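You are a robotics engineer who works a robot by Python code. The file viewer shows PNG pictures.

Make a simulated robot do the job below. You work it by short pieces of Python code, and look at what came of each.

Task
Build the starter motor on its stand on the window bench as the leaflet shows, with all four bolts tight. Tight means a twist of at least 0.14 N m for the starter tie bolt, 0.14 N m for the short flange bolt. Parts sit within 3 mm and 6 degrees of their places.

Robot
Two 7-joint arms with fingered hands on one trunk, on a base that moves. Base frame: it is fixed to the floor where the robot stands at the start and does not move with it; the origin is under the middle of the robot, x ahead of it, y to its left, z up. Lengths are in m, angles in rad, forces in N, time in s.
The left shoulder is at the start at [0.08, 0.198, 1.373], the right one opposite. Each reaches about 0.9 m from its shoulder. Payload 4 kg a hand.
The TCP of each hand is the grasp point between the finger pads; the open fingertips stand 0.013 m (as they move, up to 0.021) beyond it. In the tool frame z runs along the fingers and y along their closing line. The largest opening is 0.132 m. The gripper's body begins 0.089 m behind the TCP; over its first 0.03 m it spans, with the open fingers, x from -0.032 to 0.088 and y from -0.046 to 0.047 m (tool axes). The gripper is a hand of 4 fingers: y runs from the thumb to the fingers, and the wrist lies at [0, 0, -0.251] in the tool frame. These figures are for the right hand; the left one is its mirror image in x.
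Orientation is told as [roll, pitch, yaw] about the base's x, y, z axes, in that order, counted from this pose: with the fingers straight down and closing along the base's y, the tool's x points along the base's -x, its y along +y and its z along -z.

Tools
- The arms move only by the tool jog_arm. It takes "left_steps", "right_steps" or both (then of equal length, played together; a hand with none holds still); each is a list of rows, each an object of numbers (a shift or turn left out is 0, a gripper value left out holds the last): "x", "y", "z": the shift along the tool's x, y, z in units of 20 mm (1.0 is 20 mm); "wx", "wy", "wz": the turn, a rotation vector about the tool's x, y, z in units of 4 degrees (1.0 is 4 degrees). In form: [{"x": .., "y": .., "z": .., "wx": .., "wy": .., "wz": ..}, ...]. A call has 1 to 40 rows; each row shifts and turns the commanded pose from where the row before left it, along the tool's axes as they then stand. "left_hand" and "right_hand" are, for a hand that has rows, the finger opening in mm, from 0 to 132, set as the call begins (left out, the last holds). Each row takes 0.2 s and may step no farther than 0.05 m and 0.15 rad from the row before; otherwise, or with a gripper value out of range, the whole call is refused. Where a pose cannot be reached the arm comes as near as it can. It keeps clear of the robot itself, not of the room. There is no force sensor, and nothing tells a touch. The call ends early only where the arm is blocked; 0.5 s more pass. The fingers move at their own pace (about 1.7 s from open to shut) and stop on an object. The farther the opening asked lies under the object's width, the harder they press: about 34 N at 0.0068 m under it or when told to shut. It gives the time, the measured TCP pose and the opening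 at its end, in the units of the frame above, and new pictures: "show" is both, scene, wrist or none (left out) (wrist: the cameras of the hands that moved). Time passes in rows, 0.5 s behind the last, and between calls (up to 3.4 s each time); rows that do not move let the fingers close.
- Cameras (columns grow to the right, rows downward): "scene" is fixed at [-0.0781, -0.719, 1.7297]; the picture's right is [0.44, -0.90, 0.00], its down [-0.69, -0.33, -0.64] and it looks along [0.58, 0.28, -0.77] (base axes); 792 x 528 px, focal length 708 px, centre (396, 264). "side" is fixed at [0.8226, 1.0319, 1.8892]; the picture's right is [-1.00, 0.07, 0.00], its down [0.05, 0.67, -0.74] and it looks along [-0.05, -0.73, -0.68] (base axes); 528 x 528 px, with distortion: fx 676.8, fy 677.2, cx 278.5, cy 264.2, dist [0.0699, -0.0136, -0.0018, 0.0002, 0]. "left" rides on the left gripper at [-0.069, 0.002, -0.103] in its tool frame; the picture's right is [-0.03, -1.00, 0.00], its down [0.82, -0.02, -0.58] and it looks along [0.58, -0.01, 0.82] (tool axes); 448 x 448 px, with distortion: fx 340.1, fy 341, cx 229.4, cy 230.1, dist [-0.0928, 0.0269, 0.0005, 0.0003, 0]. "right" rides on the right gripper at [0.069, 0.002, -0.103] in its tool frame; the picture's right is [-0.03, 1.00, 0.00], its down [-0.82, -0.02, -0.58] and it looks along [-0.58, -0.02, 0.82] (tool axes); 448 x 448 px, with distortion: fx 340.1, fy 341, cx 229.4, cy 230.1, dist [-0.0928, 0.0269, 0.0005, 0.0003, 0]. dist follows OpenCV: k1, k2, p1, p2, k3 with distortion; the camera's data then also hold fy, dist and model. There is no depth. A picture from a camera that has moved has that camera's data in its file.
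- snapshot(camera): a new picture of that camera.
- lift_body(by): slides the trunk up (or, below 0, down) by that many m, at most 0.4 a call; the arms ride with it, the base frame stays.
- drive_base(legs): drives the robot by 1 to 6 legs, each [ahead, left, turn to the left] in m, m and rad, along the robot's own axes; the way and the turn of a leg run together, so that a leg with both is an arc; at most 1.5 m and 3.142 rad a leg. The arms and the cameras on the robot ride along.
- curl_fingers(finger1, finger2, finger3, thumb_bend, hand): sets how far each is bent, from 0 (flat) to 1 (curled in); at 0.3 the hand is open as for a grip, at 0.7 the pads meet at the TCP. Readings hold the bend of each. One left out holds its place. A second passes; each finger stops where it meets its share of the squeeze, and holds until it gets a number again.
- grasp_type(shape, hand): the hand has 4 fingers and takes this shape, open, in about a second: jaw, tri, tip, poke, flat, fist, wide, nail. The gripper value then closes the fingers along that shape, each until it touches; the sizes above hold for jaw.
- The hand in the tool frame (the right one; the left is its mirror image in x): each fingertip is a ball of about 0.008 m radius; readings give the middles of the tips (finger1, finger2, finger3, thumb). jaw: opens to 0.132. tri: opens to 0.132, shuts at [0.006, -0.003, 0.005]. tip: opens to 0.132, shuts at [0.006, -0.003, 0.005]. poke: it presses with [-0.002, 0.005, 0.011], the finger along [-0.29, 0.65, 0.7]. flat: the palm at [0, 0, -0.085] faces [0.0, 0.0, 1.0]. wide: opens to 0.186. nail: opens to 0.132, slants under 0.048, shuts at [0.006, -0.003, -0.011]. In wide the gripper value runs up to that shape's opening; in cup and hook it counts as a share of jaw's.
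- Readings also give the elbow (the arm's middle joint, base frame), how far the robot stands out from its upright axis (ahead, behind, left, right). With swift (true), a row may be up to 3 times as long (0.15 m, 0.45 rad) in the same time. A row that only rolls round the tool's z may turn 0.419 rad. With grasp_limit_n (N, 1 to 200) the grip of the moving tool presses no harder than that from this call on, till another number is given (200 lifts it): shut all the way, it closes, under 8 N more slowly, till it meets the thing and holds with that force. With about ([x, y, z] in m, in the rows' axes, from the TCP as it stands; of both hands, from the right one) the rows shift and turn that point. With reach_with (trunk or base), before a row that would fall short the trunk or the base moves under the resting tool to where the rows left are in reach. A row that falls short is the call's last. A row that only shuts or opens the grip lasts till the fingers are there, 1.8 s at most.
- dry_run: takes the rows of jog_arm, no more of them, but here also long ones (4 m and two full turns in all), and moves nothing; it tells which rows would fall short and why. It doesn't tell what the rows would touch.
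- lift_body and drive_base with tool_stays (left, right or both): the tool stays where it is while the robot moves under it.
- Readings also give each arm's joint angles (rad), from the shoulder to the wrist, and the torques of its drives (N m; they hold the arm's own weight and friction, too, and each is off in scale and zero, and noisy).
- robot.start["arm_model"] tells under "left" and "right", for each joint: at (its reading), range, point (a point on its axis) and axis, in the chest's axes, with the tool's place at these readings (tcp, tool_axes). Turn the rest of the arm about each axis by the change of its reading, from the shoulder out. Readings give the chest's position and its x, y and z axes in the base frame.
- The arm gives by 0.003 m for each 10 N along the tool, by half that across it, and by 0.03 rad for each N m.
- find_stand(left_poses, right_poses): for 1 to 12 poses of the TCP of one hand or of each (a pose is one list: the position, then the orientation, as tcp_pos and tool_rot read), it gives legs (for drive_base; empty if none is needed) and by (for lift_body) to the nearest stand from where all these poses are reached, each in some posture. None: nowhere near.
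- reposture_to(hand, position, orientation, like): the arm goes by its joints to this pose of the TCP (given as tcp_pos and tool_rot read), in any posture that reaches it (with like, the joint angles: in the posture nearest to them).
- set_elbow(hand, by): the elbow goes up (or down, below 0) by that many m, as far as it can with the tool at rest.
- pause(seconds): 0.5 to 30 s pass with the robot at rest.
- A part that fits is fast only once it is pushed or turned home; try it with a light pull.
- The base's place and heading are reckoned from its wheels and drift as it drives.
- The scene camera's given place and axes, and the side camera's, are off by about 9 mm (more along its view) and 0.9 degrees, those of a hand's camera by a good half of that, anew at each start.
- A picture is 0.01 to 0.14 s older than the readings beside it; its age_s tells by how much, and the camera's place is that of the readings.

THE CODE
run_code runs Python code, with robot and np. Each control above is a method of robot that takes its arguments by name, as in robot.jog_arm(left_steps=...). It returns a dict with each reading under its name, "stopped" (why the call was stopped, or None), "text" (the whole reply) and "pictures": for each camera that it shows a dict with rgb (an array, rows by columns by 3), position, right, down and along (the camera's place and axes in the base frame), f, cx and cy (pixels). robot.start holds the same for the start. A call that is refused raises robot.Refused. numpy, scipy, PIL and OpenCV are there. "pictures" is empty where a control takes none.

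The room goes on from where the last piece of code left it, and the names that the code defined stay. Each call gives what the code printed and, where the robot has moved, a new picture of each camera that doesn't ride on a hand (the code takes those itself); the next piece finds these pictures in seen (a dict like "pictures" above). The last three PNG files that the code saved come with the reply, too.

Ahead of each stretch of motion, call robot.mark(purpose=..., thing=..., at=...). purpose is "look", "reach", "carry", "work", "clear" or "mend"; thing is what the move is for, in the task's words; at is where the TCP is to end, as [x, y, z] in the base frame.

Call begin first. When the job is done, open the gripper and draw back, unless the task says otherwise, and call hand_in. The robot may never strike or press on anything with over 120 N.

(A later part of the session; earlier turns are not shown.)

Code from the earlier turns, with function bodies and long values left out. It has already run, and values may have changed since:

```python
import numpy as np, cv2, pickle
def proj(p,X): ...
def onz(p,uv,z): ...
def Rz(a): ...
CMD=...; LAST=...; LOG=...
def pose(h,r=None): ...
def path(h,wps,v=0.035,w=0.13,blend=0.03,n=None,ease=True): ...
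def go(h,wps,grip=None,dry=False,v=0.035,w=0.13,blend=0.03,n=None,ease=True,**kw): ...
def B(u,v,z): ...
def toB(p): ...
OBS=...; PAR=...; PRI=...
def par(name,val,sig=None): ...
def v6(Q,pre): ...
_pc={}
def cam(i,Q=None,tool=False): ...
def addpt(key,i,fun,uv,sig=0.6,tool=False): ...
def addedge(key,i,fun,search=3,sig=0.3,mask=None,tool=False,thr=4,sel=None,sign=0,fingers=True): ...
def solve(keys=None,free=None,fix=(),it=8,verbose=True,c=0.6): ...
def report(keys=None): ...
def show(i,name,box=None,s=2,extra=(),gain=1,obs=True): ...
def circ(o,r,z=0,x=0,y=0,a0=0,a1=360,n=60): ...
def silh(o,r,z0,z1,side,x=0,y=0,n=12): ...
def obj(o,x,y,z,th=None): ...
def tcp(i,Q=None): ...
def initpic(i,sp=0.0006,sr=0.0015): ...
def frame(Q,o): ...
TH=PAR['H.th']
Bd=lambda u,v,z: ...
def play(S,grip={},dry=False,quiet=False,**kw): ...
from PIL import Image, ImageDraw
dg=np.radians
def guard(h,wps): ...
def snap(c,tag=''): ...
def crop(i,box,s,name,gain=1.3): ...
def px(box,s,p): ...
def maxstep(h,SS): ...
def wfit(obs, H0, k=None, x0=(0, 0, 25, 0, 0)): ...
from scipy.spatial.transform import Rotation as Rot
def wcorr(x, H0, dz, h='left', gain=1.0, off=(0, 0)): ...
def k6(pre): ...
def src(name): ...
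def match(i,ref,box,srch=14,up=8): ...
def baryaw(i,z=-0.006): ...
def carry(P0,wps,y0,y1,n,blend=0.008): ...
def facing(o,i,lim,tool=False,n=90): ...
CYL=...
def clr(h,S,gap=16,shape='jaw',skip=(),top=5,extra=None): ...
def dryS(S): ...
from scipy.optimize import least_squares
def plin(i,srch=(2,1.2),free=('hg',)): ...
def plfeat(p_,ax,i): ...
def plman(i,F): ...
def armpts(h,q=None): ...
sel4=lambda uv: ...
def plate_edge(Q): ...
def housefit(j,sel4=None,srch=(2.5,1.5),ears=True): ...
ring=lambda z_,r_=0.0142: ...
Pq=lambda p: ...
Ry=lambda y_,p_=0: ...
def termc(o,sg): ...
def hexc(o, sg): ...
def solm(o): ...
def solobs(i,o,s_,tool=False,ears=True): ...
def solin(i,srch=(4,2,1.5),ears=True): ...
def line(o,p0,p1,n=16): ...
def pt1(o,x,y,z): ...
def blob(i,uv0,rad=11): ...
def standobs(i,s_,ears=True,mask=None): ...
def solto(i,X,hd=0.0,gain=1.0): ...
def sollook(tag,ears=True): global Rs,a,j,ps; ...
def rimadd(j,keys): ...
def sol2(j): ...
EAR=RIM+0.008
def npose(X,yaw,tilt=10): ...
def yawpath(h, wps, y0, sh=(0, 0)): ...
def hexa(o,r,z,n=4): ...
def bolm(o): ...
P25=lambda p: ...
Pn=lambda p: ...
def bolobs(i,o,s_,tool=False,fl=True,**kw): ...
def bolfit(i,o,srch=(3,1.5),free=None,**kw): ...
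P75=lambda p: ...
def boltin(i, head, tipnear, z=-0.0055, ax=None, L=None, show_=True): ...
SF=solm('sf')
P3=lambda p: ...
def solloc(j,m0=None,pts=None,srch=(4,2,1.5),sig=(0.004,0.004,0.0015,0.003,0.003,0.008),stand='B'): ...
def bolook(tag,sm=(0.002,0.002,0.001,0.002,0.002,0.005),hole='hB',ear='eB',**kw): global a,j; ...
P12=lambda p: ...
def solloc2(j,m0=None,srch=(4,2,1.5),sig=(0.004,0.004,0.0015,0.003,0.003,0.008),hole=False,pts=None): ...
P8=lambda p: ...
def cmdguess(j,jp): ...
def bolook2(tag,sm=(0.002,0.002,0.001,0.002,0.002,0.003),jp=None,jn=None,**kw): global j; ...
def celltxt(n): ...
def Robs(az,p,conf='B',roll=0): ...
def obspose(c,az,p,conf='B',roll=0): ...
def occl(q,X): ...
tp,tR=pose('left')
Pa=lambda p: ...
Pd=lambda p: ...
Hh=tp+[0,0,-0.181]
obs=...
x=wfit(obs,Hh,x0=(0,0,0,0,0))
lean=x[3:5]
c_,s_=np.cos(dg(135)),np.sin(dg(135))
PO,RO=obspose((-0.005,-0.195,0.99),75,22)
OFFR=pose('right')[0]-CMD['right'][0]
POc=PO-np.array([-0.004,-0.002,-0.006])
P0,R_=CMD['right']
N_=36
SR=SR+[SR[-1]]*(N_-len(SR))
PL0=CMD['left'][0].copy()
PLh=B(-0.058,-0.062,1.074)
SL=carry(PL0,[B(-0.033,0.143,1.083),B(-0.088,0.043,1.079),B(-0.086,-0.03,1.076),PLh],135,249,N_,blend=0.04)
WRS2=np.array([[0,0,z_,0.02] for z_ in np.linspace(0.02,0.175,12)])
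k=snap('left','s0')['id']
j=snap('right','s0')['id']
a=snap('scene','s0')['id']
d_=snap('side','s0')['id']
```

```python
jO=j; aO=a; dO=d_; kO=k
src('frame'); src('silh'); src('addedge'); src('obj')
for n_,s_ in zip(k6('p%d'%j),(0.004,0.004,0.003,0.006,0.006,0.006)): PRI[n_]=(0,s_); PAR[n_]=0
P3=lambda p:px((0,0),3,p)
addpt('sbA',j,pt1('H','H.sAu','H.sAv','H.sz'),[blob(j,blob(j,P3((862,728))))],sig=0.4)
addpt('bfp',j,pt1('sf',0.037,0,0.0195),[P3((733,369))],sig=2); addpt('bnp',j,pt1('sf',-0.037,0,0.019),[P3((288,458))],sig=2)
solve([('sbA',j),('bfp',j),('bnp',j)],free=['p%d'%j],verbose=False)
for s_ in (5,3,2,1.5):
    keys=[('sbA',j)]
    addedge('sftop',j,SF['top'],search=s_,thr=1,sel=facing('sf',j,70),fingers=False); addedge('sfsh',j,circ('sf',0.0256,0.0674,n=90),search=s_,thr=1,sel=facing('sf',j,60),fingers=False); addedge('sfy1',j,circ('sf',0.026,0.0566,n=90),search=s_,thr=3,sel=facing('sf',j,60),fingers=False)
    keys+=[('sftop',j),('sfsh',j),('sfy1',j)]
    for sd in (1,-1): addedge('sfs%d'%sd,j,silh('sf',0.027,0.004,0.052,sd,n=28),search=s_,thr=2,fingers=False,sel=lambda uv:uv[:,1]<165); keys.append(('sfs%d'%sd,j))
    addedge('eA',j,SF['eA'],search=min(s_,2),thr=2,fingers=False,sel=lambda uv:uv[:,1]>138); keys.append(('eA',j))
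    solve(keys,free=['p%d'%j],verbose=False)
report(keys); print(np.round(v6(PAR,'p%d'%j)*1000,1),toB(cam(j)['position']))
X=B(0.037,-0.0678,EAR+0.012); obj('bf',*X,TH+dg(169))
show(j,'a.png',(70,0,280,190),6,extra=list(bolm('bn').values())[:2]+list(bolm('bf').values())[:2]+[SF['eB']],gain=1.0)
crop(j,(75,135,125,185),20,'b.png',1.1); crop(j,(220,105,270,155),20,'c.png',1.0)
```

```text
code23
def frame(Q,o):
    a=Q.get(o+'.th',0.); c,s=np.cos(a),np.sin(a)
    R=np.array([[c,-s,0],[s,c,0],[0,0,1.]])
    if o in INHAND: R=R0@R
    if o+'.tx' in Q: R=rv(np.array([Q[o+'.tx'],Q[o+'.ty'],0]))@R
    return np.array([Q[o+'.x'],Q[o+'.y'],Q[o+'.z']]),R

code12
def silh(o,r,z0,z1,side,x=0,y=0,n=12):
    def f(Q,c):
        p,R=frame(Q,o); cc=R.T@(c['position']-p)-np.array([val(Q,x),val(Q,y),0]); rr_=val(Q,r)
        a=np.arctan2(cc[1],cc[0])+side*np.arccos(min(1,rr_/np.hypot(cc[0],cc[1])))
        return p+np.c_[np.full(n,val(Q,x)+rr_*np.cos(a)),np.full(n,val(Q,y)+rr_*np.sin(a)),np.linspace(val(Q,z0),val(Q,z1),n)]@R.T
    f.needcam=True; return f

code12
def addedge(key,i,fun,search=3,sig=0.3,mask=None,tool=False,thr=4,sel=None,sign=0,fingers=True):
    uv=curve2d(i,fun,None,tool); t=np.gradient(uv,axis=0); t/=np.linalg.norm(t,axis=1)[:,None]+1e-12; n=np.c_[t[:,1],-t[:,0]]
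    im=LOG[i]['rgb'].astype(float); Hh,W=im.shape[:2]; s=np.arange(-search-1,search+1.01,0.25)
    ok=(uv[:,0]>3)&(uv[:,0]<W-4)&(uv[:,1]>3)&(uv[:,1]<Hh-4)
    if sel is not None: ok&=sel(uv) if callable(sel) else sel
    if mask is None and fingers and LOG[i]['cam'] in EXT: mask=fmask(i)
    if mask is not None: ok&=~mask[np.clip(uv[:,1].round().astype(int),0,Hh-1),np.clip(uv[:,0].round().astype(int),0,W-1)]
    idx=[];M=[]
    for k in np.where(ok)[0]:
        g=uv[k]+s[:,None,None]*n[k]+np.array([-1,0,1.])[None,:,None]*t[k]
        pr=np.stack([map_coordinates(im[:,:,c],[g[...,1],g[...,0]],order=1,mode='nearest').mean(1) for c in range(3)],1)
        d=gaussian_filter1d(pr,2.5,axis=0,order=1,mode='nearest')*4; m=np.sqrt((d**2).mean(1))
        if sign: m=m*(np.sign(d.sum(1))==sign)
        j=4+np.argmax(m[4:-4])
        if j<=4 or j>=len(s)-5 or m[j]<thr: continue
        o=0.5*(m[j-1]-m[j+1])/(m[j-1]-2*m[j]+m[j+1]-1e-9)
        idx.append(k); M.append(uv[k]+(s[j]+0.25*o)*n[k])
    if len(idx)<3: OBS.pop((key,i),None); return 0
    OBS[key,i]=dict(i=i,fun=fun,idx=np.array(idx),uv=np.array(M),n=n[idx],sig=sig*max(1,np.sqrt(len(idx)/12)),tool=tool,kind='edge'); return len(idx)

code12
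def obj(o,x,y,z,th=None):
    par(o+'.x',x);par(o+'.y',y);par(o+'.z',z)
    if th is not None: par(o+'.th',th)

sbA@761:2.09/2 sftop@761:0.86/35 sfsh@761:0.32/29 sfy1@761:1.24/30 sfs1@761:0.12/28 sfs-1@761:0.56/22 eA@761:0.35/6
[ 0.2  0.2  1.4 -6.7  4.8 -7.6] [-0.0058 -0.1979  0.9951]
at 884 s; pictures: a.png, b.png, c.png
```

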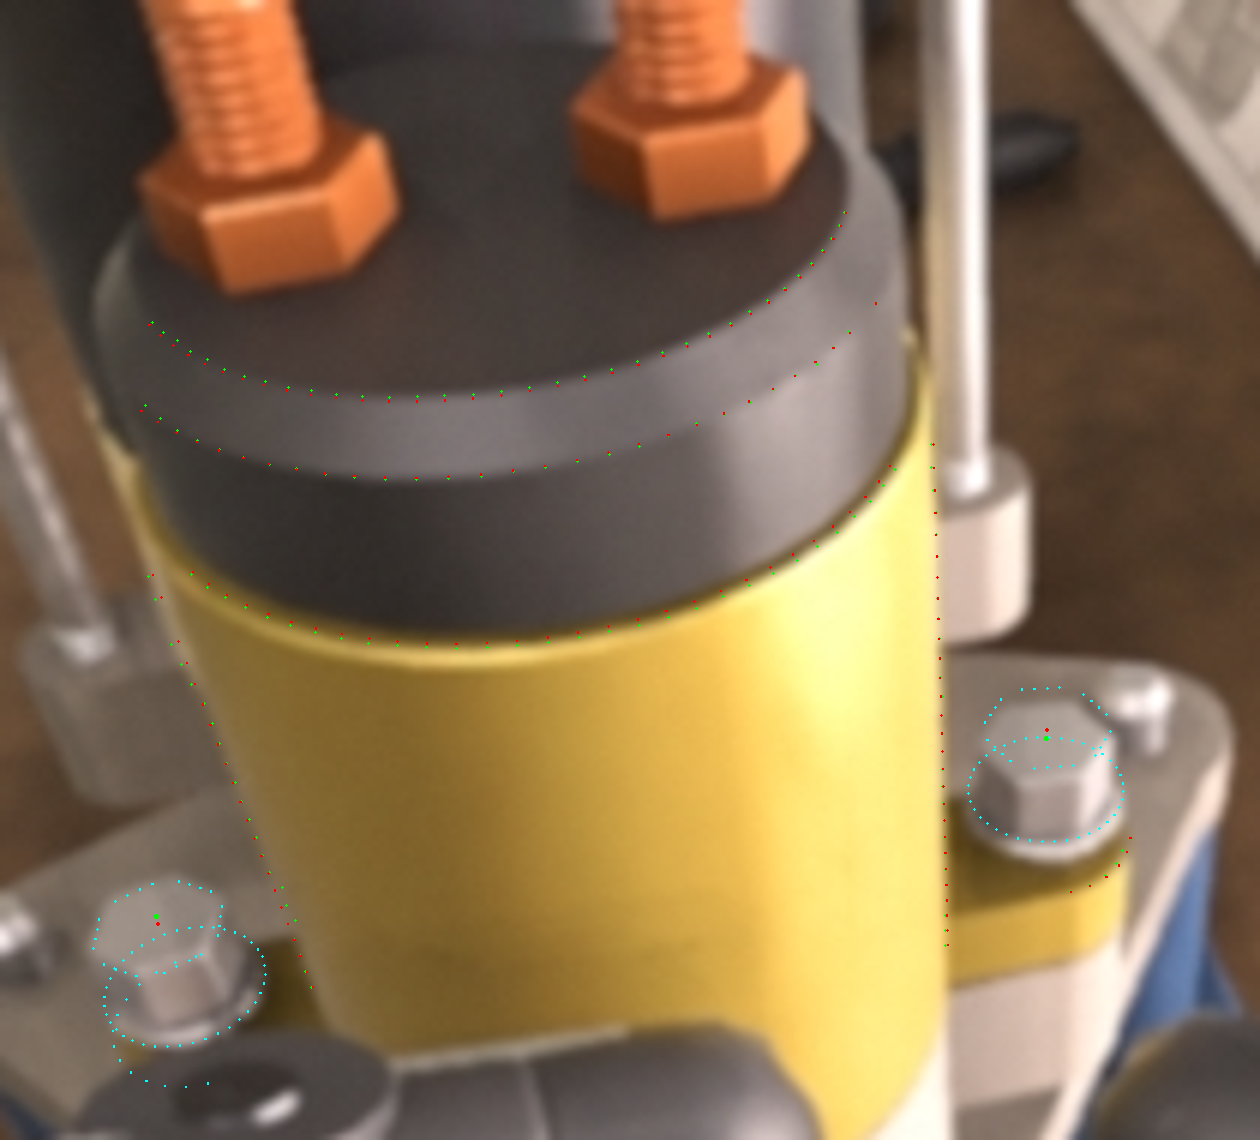

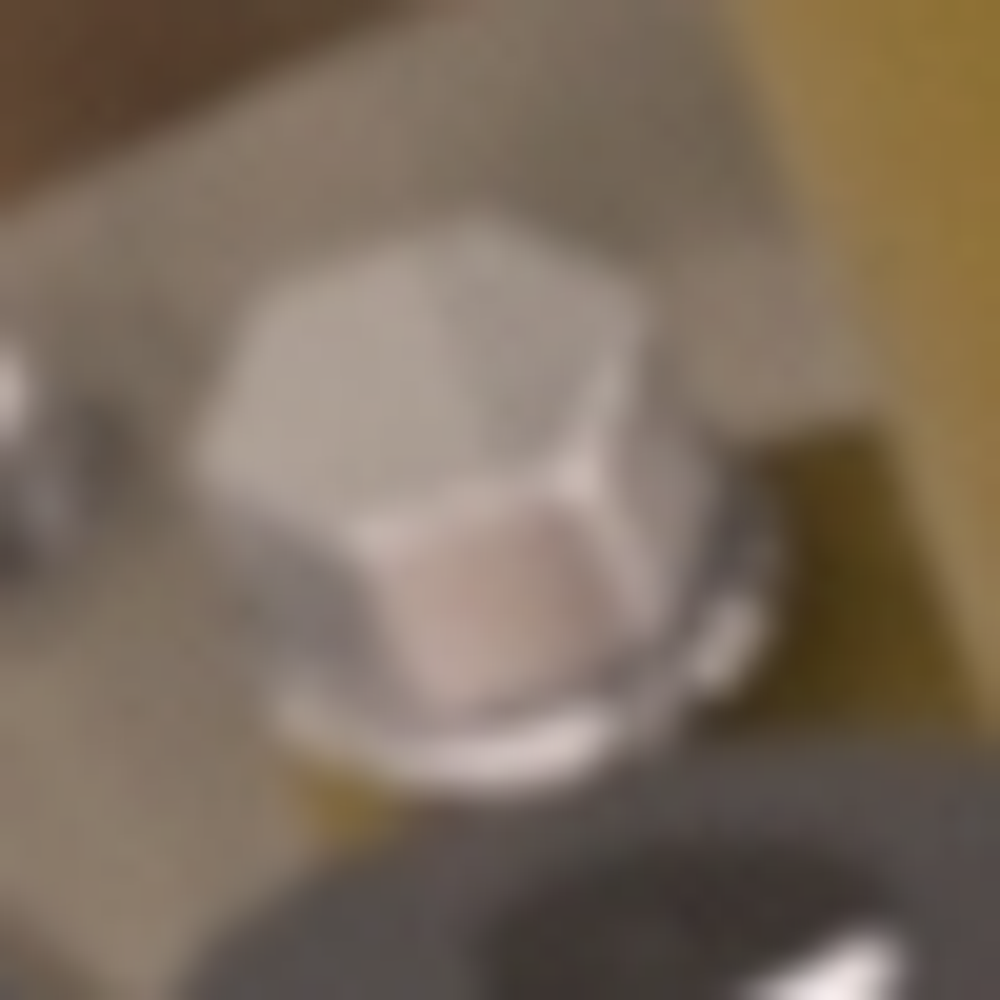

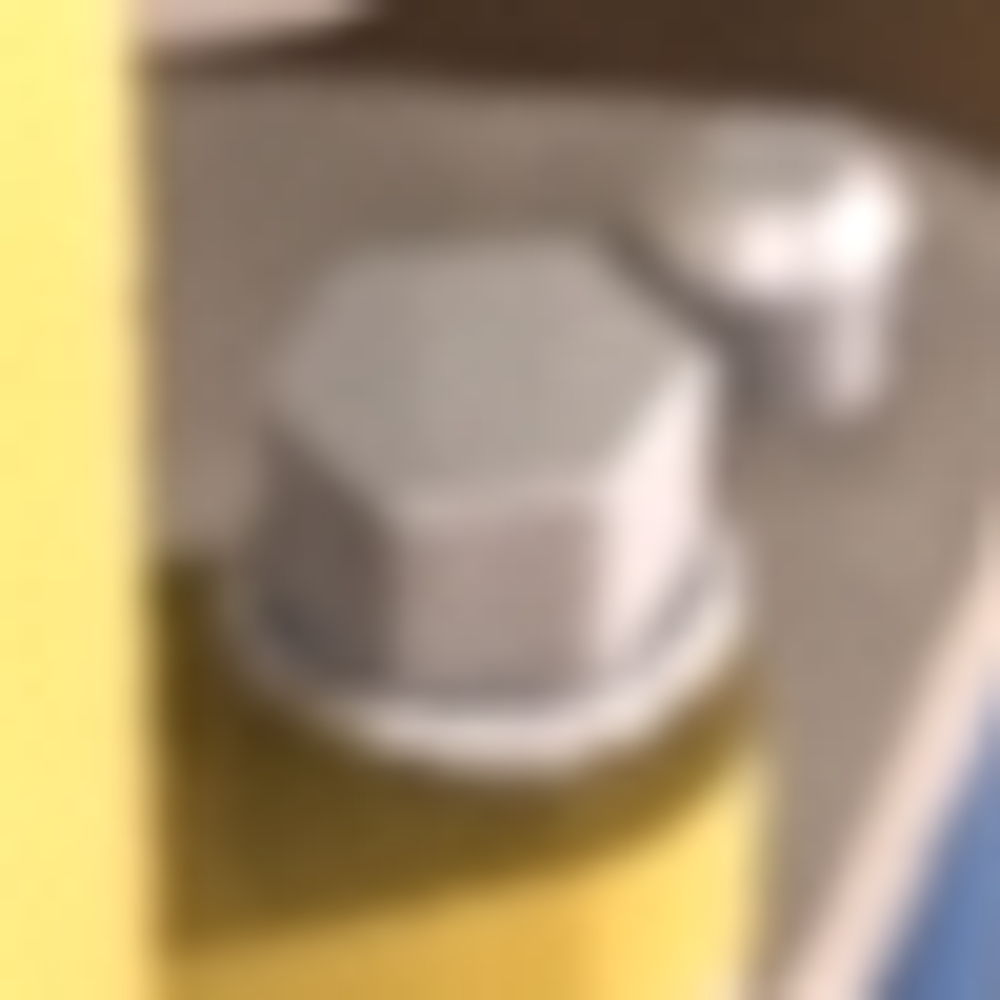

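```python
ZH=0.8817; c_=cam(jO)
def headfit(c_,org,pts):
    Q_=np.array([toB(onz(c_,px(org,20,p),ZH)) for p in pts]); Q_=np.array([(Rz(-TH)@(onz(c_,px(org,20,p),ZH)-B(0,0,0))) for p in pts]); m_=Q_.mean(0); d=(Q_-m_)[:,0]+1j*(Q_-m_)[:,1]
    print(np.round(m_*1000,2),'r',np.round(np.abs(d)*1000,2),'angle',np.round(np.degrees(np.angle(d))%60,1),round(np.degrees(np.angle((d**6/np.abs(d)**6).sum()))/6%60,1)); return B(*m_)
HSN=headfit(c_,(75,135),[(190,470),(262,305),(480,210),(650,305),(575,475),(355,540)]); HSF=headfit(c_,(220,105),[(262,395),(345,250),(595,235),(720,355),(610,490),(395,510)])
print('scene head',np.array(proj(cam(a),HSN)).ravel(),px((380,200),8,(392,697)),'term',[np.round(np.array(proj(cam(a),B(s_*0.013,-0.0678,0.948))).ravel(),1) for s_ in (-1,1)],px((380,200),8,(483,388)),px((380,200),8,(563,310)))
print('side tie',np.array(proj(cam(d_),B(-0.0475,0.0012,0.9816))).ravel(),np.array(proj(cam(d_),B(0.0478,0.0015,0.9816))).ravel(),px((300,50),8,(351,690)),px((300,50),8,(42,676)))
crop(j,(0,40,70,180),8,'a.png',0.9); crop(a,(405,205,465,265),16,'b.png',1.4); crop(d_,(335,90,365,160),15,'c.png',1.4)
```

```text
[-37.13 -68.1  881.7 ] r [5.66 5.33 5.83 5.7  5.54 5.13] angle [12.4 12.7 12.1  8.9  8.9  9.9] 10.8
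[ 36.59 -68.84 881.7 ] r [5.71 5.87 5.92 5.85 5.33 5.66] angle [52.2 50.8 45.3 49.2 47.  48.9] 48.9
scene head [429.1241 286.7561] (428.5, 286.625) term [array([439.8, 248.5]), array([449.8, 238.1])] (439.875, 248.0) (449.875, 238.25)
side tie [343.8593 138.6056] [305.5018 136.0649] (343.375, 135.75) (304.75, 134.0)
at 884 s; pictures: a.png, b.png, c.png
```

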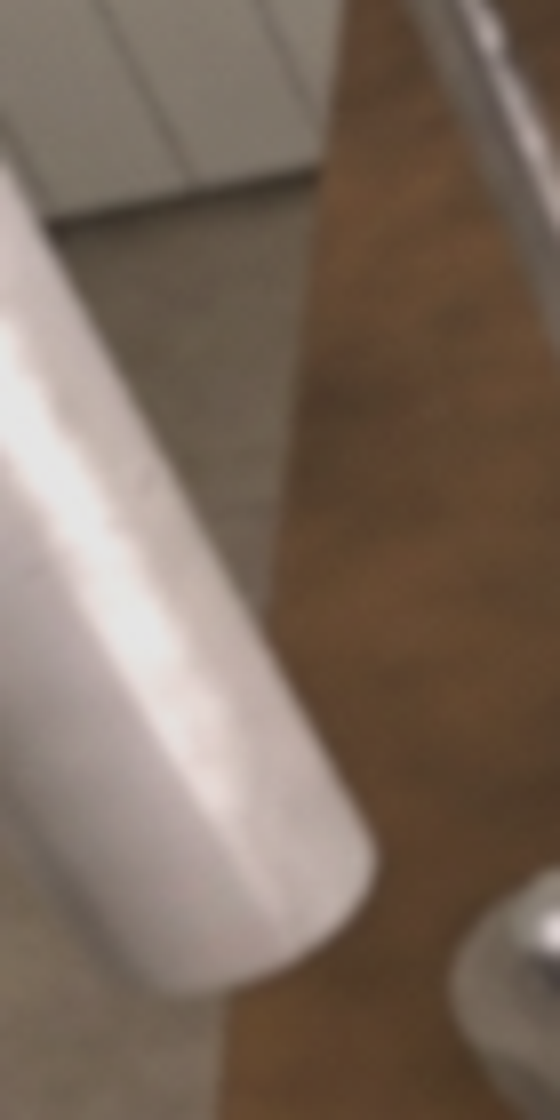

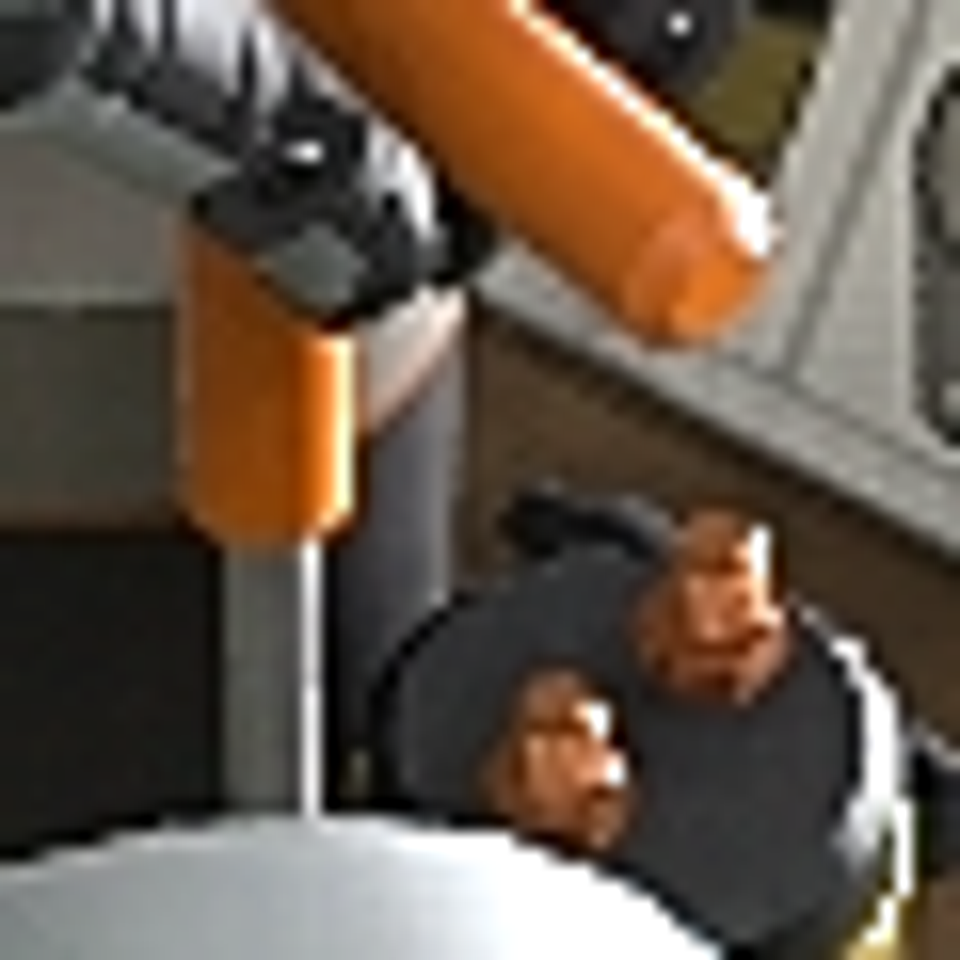

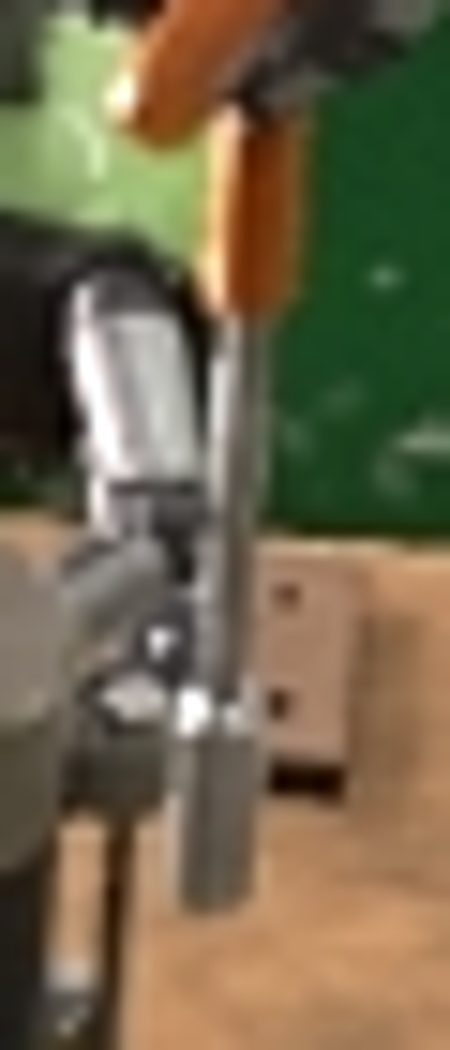

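```python
par('WR.r',0.00815); par('WR.rs',0.004); par('WR.ro',0.0073); par('WR.rb',0.0080)
OFFPX={'scene':np.array([-0.25,-0.1]),'side':np.array([-0.6,-2.4])}
def topof(): 
    p_,R_=frame(PAR,'wr'); return p_+0.19*R_[:,2]
def wrinit(S_,lean):
    obj('wr',*S_,0.0); ax_=Bd(np.tan(dg(lean[0])),np.tan(dg(lean[1])),1); ax_=ax_/np.linalg.norm(ax_); par('wr.tx',-ax_[1]); par('wr.ty',ax_[0])
def wrstate():
    p_,R_=frame(PAR,'wr'); ax_=Rz(-TH)@R_[:,2]; return p_,np.degrees(np.arctan(ax_[:2]/ax_[2]))
def wrfit(j,a,d_,H0,srch=(6,3,2,1.5),zpri=None,scene_rows=(226,254),side=True,rim=True,free=None,zs=0.034):
    if zpri: PRI['wr.z']=zpri
    else: PRI.pop('wr.z',None)
    for s_ in srch:
        keys=[]
        for sd in (1,-1):
            if addedge('wrs%d'%sd,j,silh('wr','WR.r',0.003,zs,sd,n=24),search=s_,thr=3,fingers=False,sig=0.2): keys.append(('wrs%d'%sd,j))
        if rim and addedge('wrb',j,circ('wr','WR.rb',0,n=60),search=s_,thr=3,fingers=False,sel=facing('wr',j,70,n=60),sig=0.2): keys.append(('wrb',j))
        for i_,L_ in ((a,[('WR.ro',0.130,0.156),('WR.rs',0.045,0.115)]),(d_,[('WR.ro',0.130,0.158),('WR.rs',0.080,0.115)] if side else [])):
            if i_ is None: continue
            of=OFFPX[LOG[i_]['cam']]
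            for n_,(r_,z0_,z1_) in enumerate(L_):
                for sd in (1,-1):
                    f=silh('wr',r_,z0_,z1_,sd,n=14); ky='wq%d%d'%(n_,sd)
                    if addedge(ky,i_,f,search=min(s_,2.5 if n_==0 else 1.7),thr=3,fingers=False,sig=0.5,sel=(lambda uv:(uv[:,1]>scene_rows[0])&(uv[:,1]<scene_rows[1])) if i_==a else None): OBS[ky,i_]['uv']=OBS[ky,i_]['uv']-of; keys.append((ky,i_))
        solve(keys,free=free or ['wr.x','wr.y','wr.z','wr.tx','wr.ty'],verbose=False)
    report(keys); p_,ln=wrstate(); rel=Rz(-TH)@(p_-H0)*1000
    print('socket rel head',np.round(rel,2),'lean',np.round(ln,2),'top-reading',np.round(Rz(-TH)@(topof()-pose('left')[0])*1000,1),'top-cmd',np.round(Rz(-TH)@(topof()-CMD['left'][0])*1000,1)); return np.r_[rel,ln]
obs=[(cam(j),np.array(proj(cam(j),HSN)).ravel(),[(0.0,px((0,40),8,(255,900)),True),(0.025,px((0,40),8,(60,520)),False)],1.0),
(cam(a),np.array(proj(cam(a),HSN)).ravel()+OFFPX['scene'],[(0.124,px((405,205),16,(270,495)),True),(0.08,px((405,205),16,(275,780)),False),(0.15,px((405,205),16,(268,340)),False)],1.0),
(cam(d_),np.array(proj(cam(d_),HSN)).ravel()+OFFPX['side'],[(0.0,px((335,90),15,(216,893)),True),(0.04,px((335,90),15,(217,712)),True),(0.124,px((335,90),15,(250,295)),True),(0.15,px((335,90),15,(259,160)),False)],0.7)]
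x=wfit(obs,HSN); wrinit(HSN+Bd(*x[:3]),x[3:5])
x=wrfit(j,a,d_,HSN,srch=(3,2,1.5))
show(j,'a.png',(0,40,130,190),7,gain=0.9); show(a,'b.png',(405,205,465,265),16,gain=1.4); show(d_,'c.png',(335,90,365,160),15,gain=1.4)
```

```text
socket rel head [-23.82  -3.41  12.19] lean(u,v) deg [0.92 2.28] sd [0.24 0.48 0.38 0.24 0.25] res [ 1.54 -0.78  1.99  0.07 -1.34  0.17 -0.16 -0.78  1.04 -0.25  0.53 -0.5   0.16  0.49]
wrs1@761:1.15/3 wrs-1@761:0.27/6 wrb@761:0.84/9 wq01@762:0.93/5 wq0-1@762:1.05/6 wq11@762:0.68/7 wq1-1@762:0.34/6 wq01@763:0.85/11 wq0-1@763:0.35/14 wq11@763:0.47/14 wq1-1@763:1.35/9
socket rel head [-20.29  -8.7   17.31] lean [-2.36  4.23] top-reading [-1.2  2.4 14.3] top-cmd [-7.2 -0.8 14.3]
at 884 s; pictures: a.png, b.png, c.png
```

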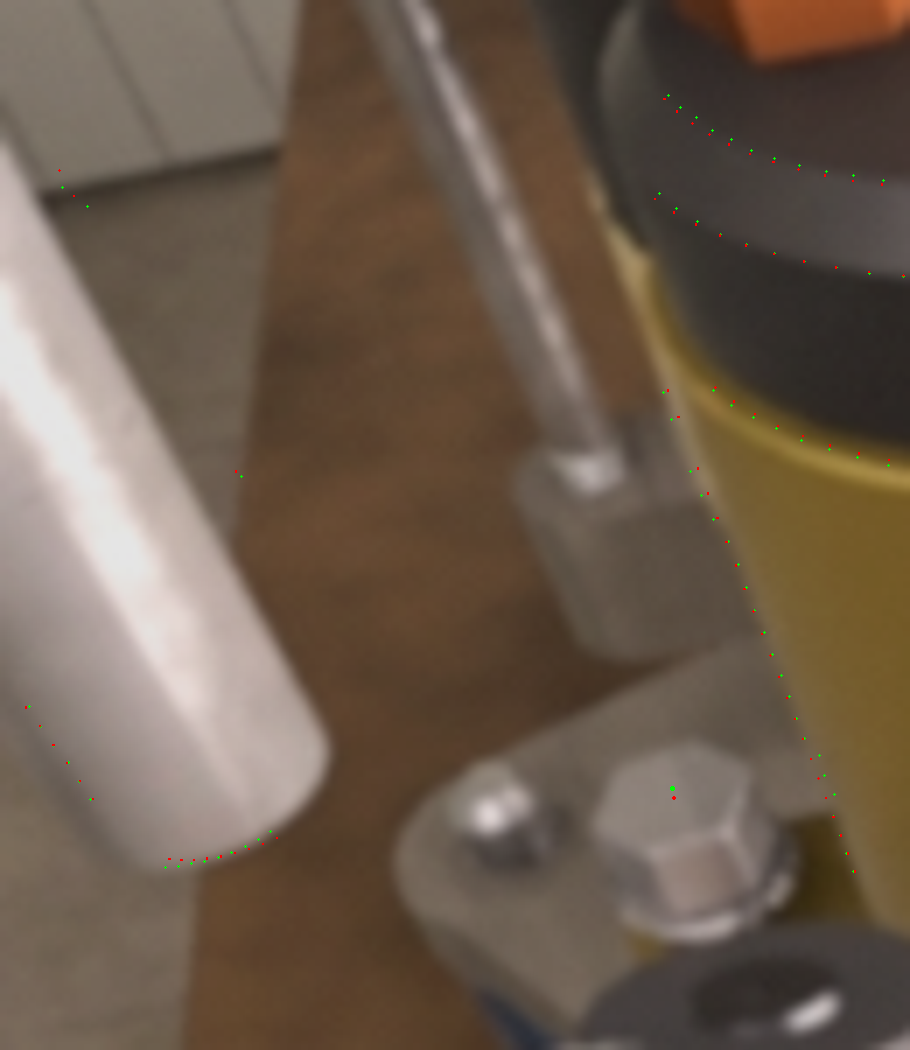

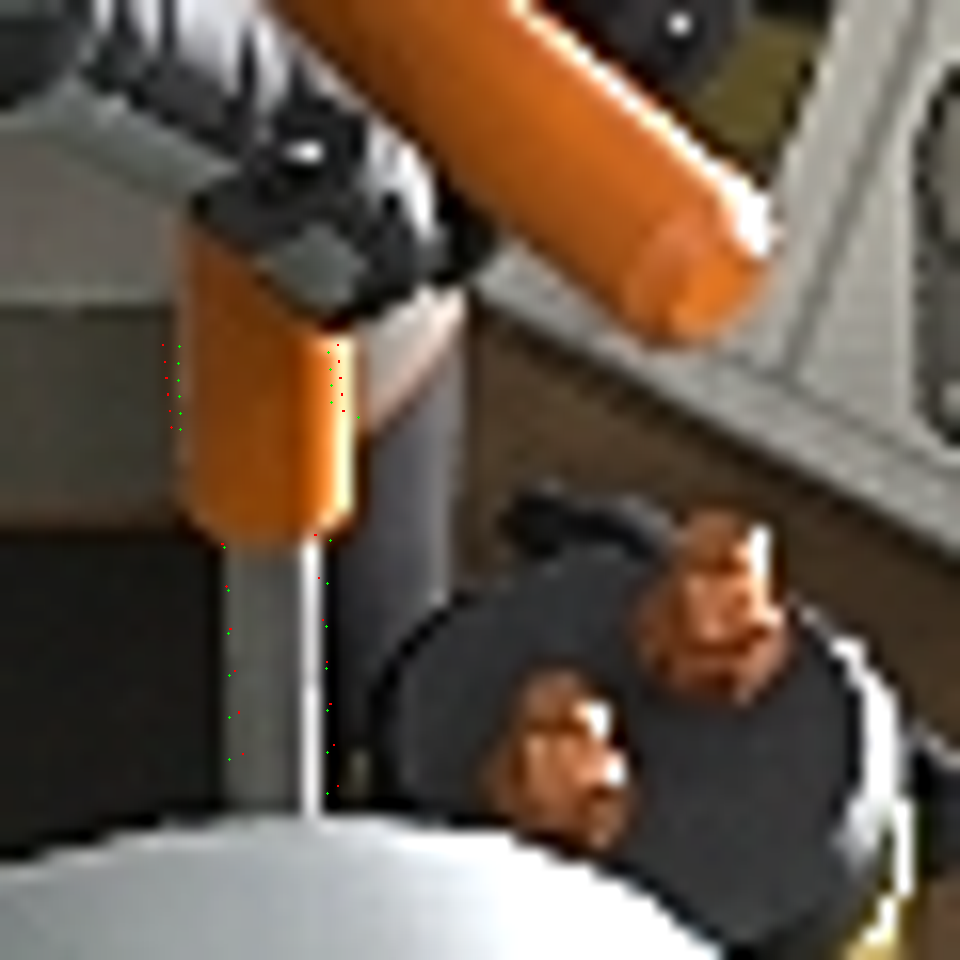

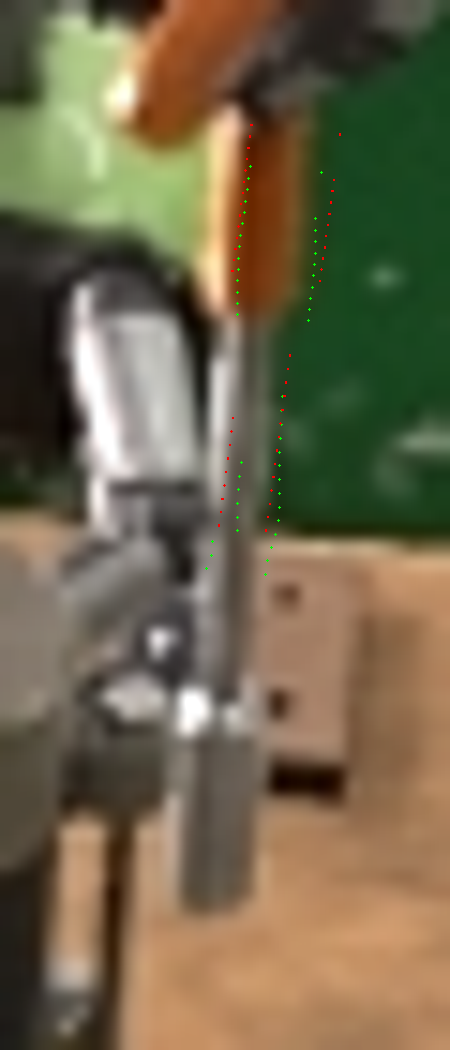

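```python
def wfit2(H0,jr,sil,rimp,lines,x0=(-22,-3,12,0,0),top=None,ret=False):
    # sil: [(side, px)], rimp: px on the socket's lower rim, lines: [(picture, s, px, use_y, weight)], top: (point, sigmas in mm)
    c_=cam(jr); cp_=np.array(c_['position'])
    def f_(x):
        S_=H0+Bd(*x[:3]); ax_=Bd(np.tan(dg(x[3])),np.tan(dg(x[4])),1); ax_=ax_/np.linalg.norm(ax_); out=[]
        e1=cp_-S_; e1=e1-ax_*(e1@ax_); dist=np.linalg.norm(e1); e1/=dist; e2=np.cross(ax_,e1)
        def near(P_,p):
            uv=np.array(proj(c_,P_)); i=np.argmin(np.linalg.norm(uv[:-1]-p,axis=1)); t=uv[i+1]-uv[i]; t/=np.linalg.norm(t); e=p-uv[i]; return e[0]*t[1]-e[1]*t[0]
        for sd,p in sil:
            al=sd*np.arccos(PAR['WR.r']/dist); out.append(near(S_+PAR['WR.r']*(np.cos(al)*e1+np.sin(al)*e2)+np.linspace(-0.005,0.05,60)[:,None]*ax_,np.array(p))/0.3)
        al=np.linspace(-1.7,1.7,90)[:,None]
        for p in rimp: out.append(near(S_+PAR['WR.r']*(np.cos(al)*e1+np.sin(al)*e2),np.array(p))/0.3)
        for i_,s,p,uy,w_ in lines:
            cc=cam(i_); of=OFFPX.get(LOG[i_]['cam'],0); u0=np.array(proj(cc,S_+s*ax_)).ravel(); e=u0+of-np.array(p)
            t_=np.array(proj(cc,S_+(s+0.01)*ax_)).ravel()-u0; t_/=np.linalg.norm(t_); out.append(w_*(e[0]*t_[1]-e[1]*t_[0])/0.3)
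            if uy: out.append(w_*(e@t_)/0.7)
        if top is not None: out+=list(Rz(-TH)@(S_+0.19*ax_-top[0])*1000/np.array(top[1]))
        return out
    r_=least_squares(f_,list(x0)); J_=r_.jac; sd_=np.sqrt(np.diag(np.linalg.inv(J_.T@J_))); x=r_.x; wrinit(H0+Bd(*x[:3]),x[3:5])
    print('socket rel head',np.round(x[:3],2),'lean',np.round(x[3:],2),'sd',np.round(sd_,2),'\nres',np.round(r_.fun,1),'\ntop-reading',np.round(Rz(-TH)@(topof()-pose('left')[0])*1000,1),'top-cmd',np.round(Rz(-TH)@(topof()-CMD['left'][0])*1000,1)); return x
for ky in [k_ for k_ in OBS if k_[0][:2] in('wr','wq')]: OBS.pop(ky)
Pr=lambda p:px((0,40),8,p); Ps=lambda p:px((405,205),16,p); Pd=lambda p:px((335,90),15,p)
x=wfit2(HSN,j,[(1,Pr((2,152))),(1,Pr((150,425))),(1,Pr((345,780))),(-1,Pr((2,760))),(-1,Pr((100,925)))],[Pr((180,997)),Pr((280,973)),Pr((350,918))],
 [(a,0.124,Ps((270,495)),True,1),(a,0.08,Ps((276,780)),False,1),(a,0.15,Ps((268,340)),False,1),(d_,0.0,Pd((216,893)),True,0.7),(d_,0.04,Pd((218,712)),True,0.7),(d_,0.124,Pd((250,295)),True,0.7),(d_,0.15,Pd((259,160)),False,0.7)],top=(pose('left')[0]+[0,0,0.009],(4,4,2)))
WM=[silh('wr','WR.r',0,0.04,1),silh('wr','WR.r',0,0.04,-1),circ('wr','WR.r',0,n=40),circ('wr','WR.r',0.04,n=40),silh('wr','WR.rs',0.04,0.124,1),silh('wr','WR.rs',0.04,0.124,-1),silh('wr','WR.ro',0.124,0.18,1),silh('wr','WR.ro',0.124,0.18,-1)]
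show(j,'a.png',(0,40,130,190),7,gain=0.9,extra=WM,obs=False); show(a,'b.png',(405,205,465,265),16,gain=1.4,extra=WM,obs=False); show(d_,'c.png',(335,90,365,160),15,gain=1.4,extra=WM,obs=False)
```

```text
socket rel head [-26.67   1.73   9.19] lean [ 1.11 -0.83] sd [0.3  0.62 0.5  0.23 0.29] 
res [ 1.1  3.3  5.7 -9.6 -2.7 -3.8 -0.5  2.9 -0.1 -2.4  4.9 -2.5 -0.  -3.6 -1.5 -2.4 -0.6 -1.  -0.6  1.  -1.  -1.1] 
top-reading [ 3.9 -4.   6.8] top-cmd [-2.1 -7.1  6.8]
at 884 s; pictures: a.png, b.png, c.png
```

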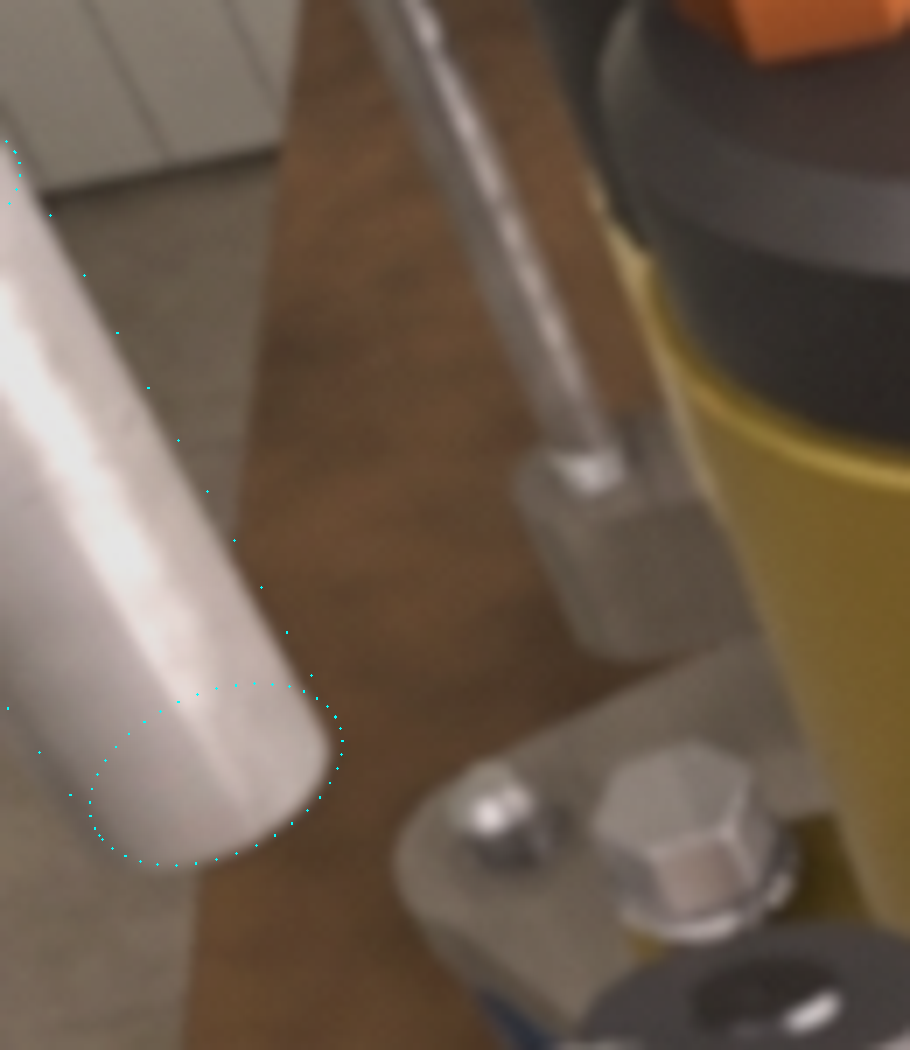

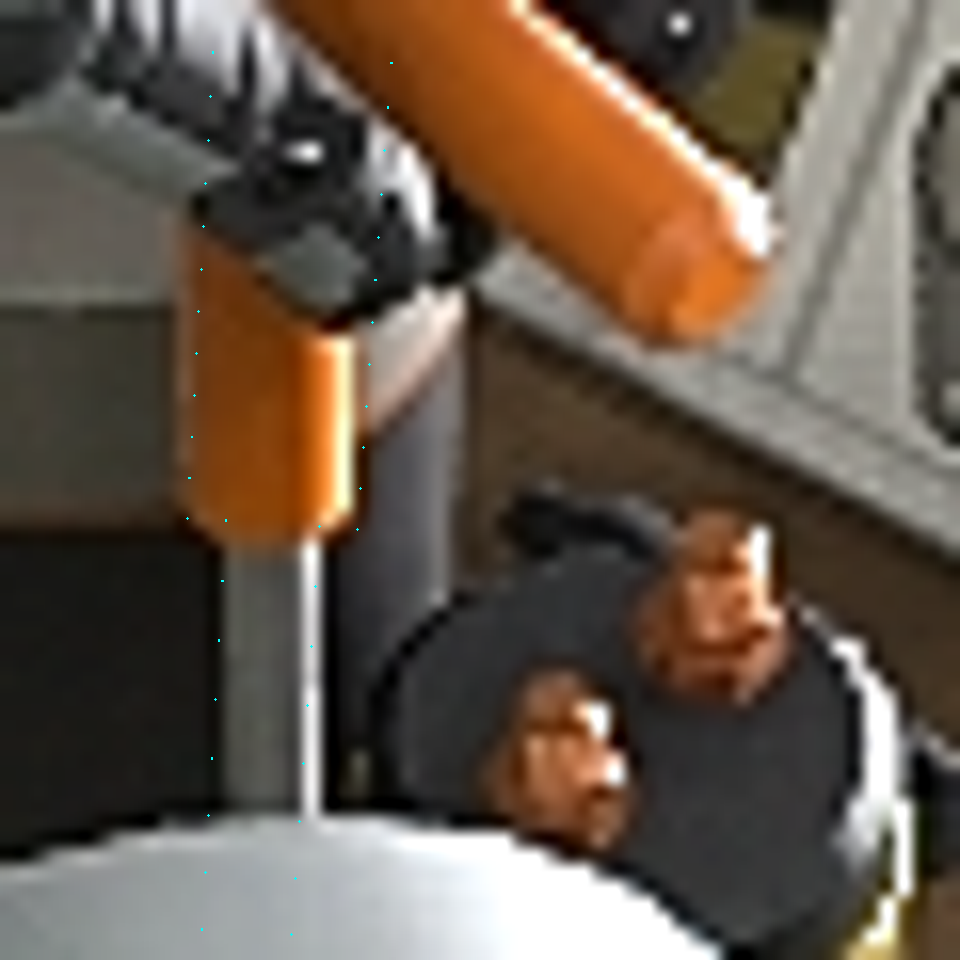

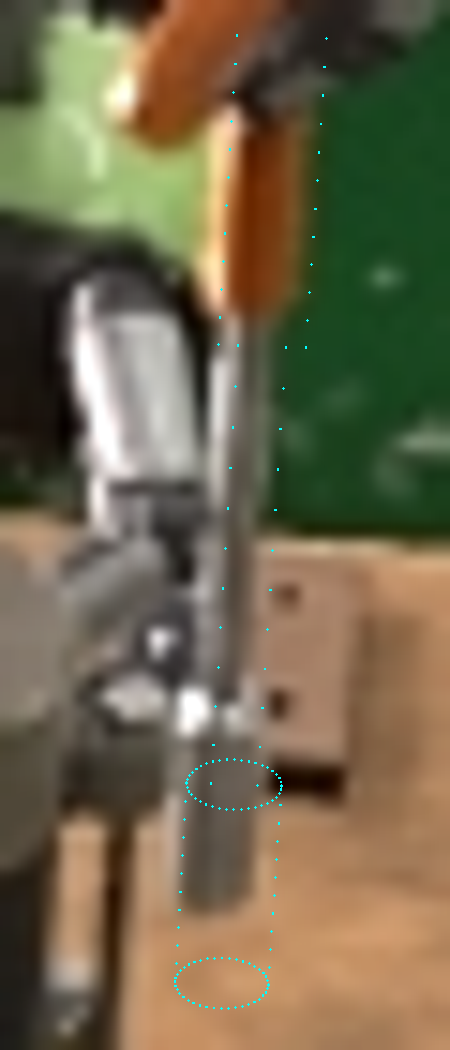

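```python
im=LOG[j]['rgb'].astype(float); sub=im[120:175,0:55]; rb=(sub[...,2]-sub[...,0]*0.8)
A_=np.clip((rb-rb.min())/(rb.max()-rb.min())*255,0,255).astype(np.uint8); Image.fromarray(A_).resize((55*16,55*16),Image.BICUBIC).save('a.png')
for r_ in (0.00815,0.0078,0.0075):
    PAR['WR.r']=r_; print(r_)
    x=wfit2(HSN,j,[(1,Pr((2,152))),(1,Pr((150,425))),(1,Pr((345,780)))],[Pr((180,997)),Pr((280,973)),Pr((350,918)),Pr((377,860))],
 [(a,0.124,Ps((270,495)),True,1),(a,0.08,Ps((276,780)),False,1),(a,0.15,Ps((268,340)),False,1),(d_,0.0,Pd((216,893)),True,0.7),(d_,0.04,Pd((218,712)),True,0.7),(d_,0.124,Pd((250,295)),True,0.7),(d_,0.15,Pd((259,160)),False,0.7)],top=(pose('left')[0]+[0,0,0.009],(4,4,2)))
PAR['WR.r']=0.0078
show(j,'b.png',(0,120,55,175),16,gain=0.9,extra=WM,obs=False)
```

```text
0.00815
socket rel head [-25.31  -4.04  13.41] lean [0.96 2.14] sd [0.31 0.75 0.58 0.22 0.39] 
res [-0.6 -0.1  0.1  0.5 -0.8  0.2  0.7 -0.1  1.5  1.1 -0.5  1.  -1.  -0.5 -0.2  0.3  0.4  0.3  1.2  0.   1. ] 
top-reading [ 4.7  0.1 11. ] top-cmd [-1.3 -3.  11. ]
0.0078
socket rel head [-24.97  -4.21  13.3 ] lean [0.98 2.35] sd [0.3  0.75 0.58 0.22 0.39] 
res [-0.8 -0.4 -0.5 -0.6 -0.6  1.   1.  -0.1  1.8  0.9 -0.4  1.3 -1.  -0.2 -0.3  0.6  0.2  0.7  1.3  0.2  0.9] 
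top-reading [ 5.1  0.6 10.8] top-cmd [-0.9 -2.5 10.8]
0.0075
socket rel head [-24.66  -4.42  13.25] lean [0.99 2.58] sd [0.3  0.74 0.58 0.22 0.38] 
res [-1.  -0.8 -1.1 -1.7 -0.4  1.6  1.2 -0.1  2.1  0.7 -0.2  1.6 -1.   0.1 -0.3  1.   0.2  1.   1.4  0.3  0.9] 
top-reading [ 5.5  1.2 10.7] top-cmd [-0.5 -2.  10.7]
at 884 s; pictures: a.png, b.png
```

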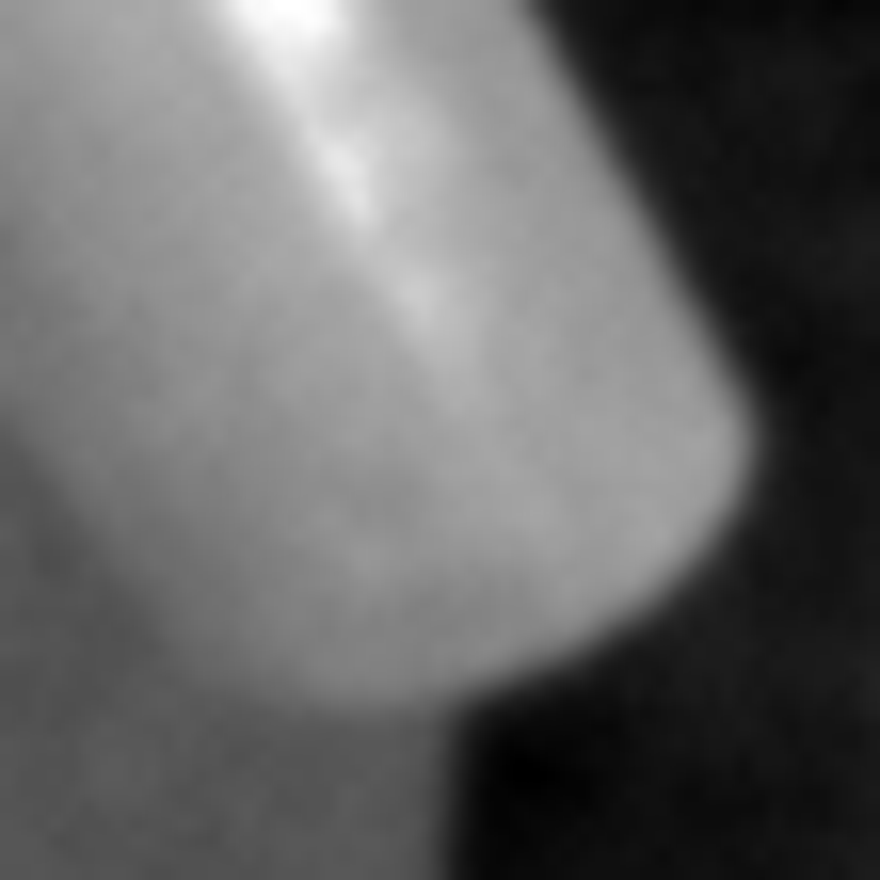

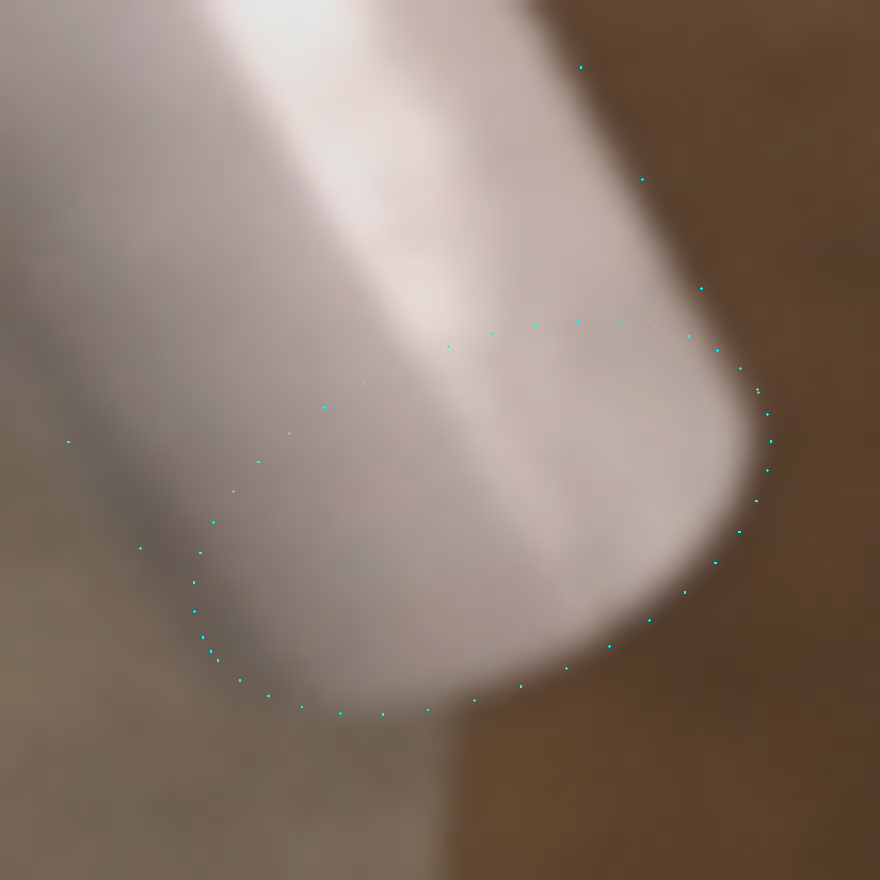

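```python
PAR['WR.r']=0.00815; x=np.array([-25.3,-4.1,13.4,0.96,2.2])
P1,R1=wcorr(x,HSN,4.0,off=(-0.8,0))
Q=Rot.from_rotvec([0,0,dg(-2)]).as_matrix(); Sx=HSN.copy(); Sx[2]=P1[2]; P1=Sx+Q@(P1-Sx); R1=Q@R1; yawL=247
print(toB(CMD['left'][0]),toB(P1))
robot.mark(purpose='carry',thing='socket wrench upright over the near short flange bolt',at=P1.tolist())
r=go('left',[(P1+Bd(-2,0,4),R1),(P1,R1)],n=9,blend=0.003)
def lookS(tag,box=(50,80,130,190),sbox=(405,205,465,265),dbox=(325,90,360,160)):
    global k,j,a,d_
    k=snap('left',tag)['id']; j=snap('right',tag)['id']; a=snap('scene',tag)['id']; d_=snap('side',tag)['id']
    m1=match(j,jO,(160,5,210,40),6); m2=match(j,jO,(270,228,305,258),6); m3=match(j,jO,(330,60,420,140),6)
    _pc[j]=tcp(jO); initpic(j)
    for n_ in k6('p%d'%j): PAR[n_]=0
    print(k,j,a,d_,'observer shift',m1,m2,m3,'bar',baryaw(k,-0.009),np.round(np.array(LAST['left_fingertips'])*1000,1).tolist(),LAST['left_joint torques'])
    crop(j,box,10,'a.png',0.95); crop(a,sbox,16,'b.png',1.4); crop(d_,dbox,15,'c.png',1.4)
lookS('s1'); src('cam')
```

```text
[-0.058 -0.062  1.074] [-0.0364 -0.0648  1.0649]
left pos [ 0.5447 -0.4715  1.0647] rpy [ 0.003  0.037 -2.187] | meas-cmd mm [-7.5 -3.6 -0.2] mrad [ -4.6   1.9 -11.8] w 0.0001 t 886.2
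Traceback (most recent call last):
  File "code578", line 15, in <module>
    lookS('s1'); src('cam')
    ~~~~~^^^^^^
  File "code578", line 10, in lookS
    m1=match(j,jO,(160,5,210,40),6); m2=match(j,jO,(270,228,305,258),6); m3=match(j,jO,(330,60,420,140),6)
  File "code411", line 3, in match
    T=cv2.resize(T,None,fx=up,fy=up,interpolation=cv2.INTER_CUBIC); I=cv2.resize(I,None,fx=up,fy=up,interpolation=cv2.INTER_CUBIC)
                                                                      ~~~~~~~~~~^^^^^^^^^^^^^^^^^^^^^^^^^^^^^^^^^^^^^^^^^^^^^^^^^^
cv2.error: OpenCV(4.12.0) /io/opencv/modules/imgproc/src/resize.cpp:4208: error: (-215:Assertion failed) !ssize.empty() in function 'resize'
at 886 s; pictures: scene, side
```

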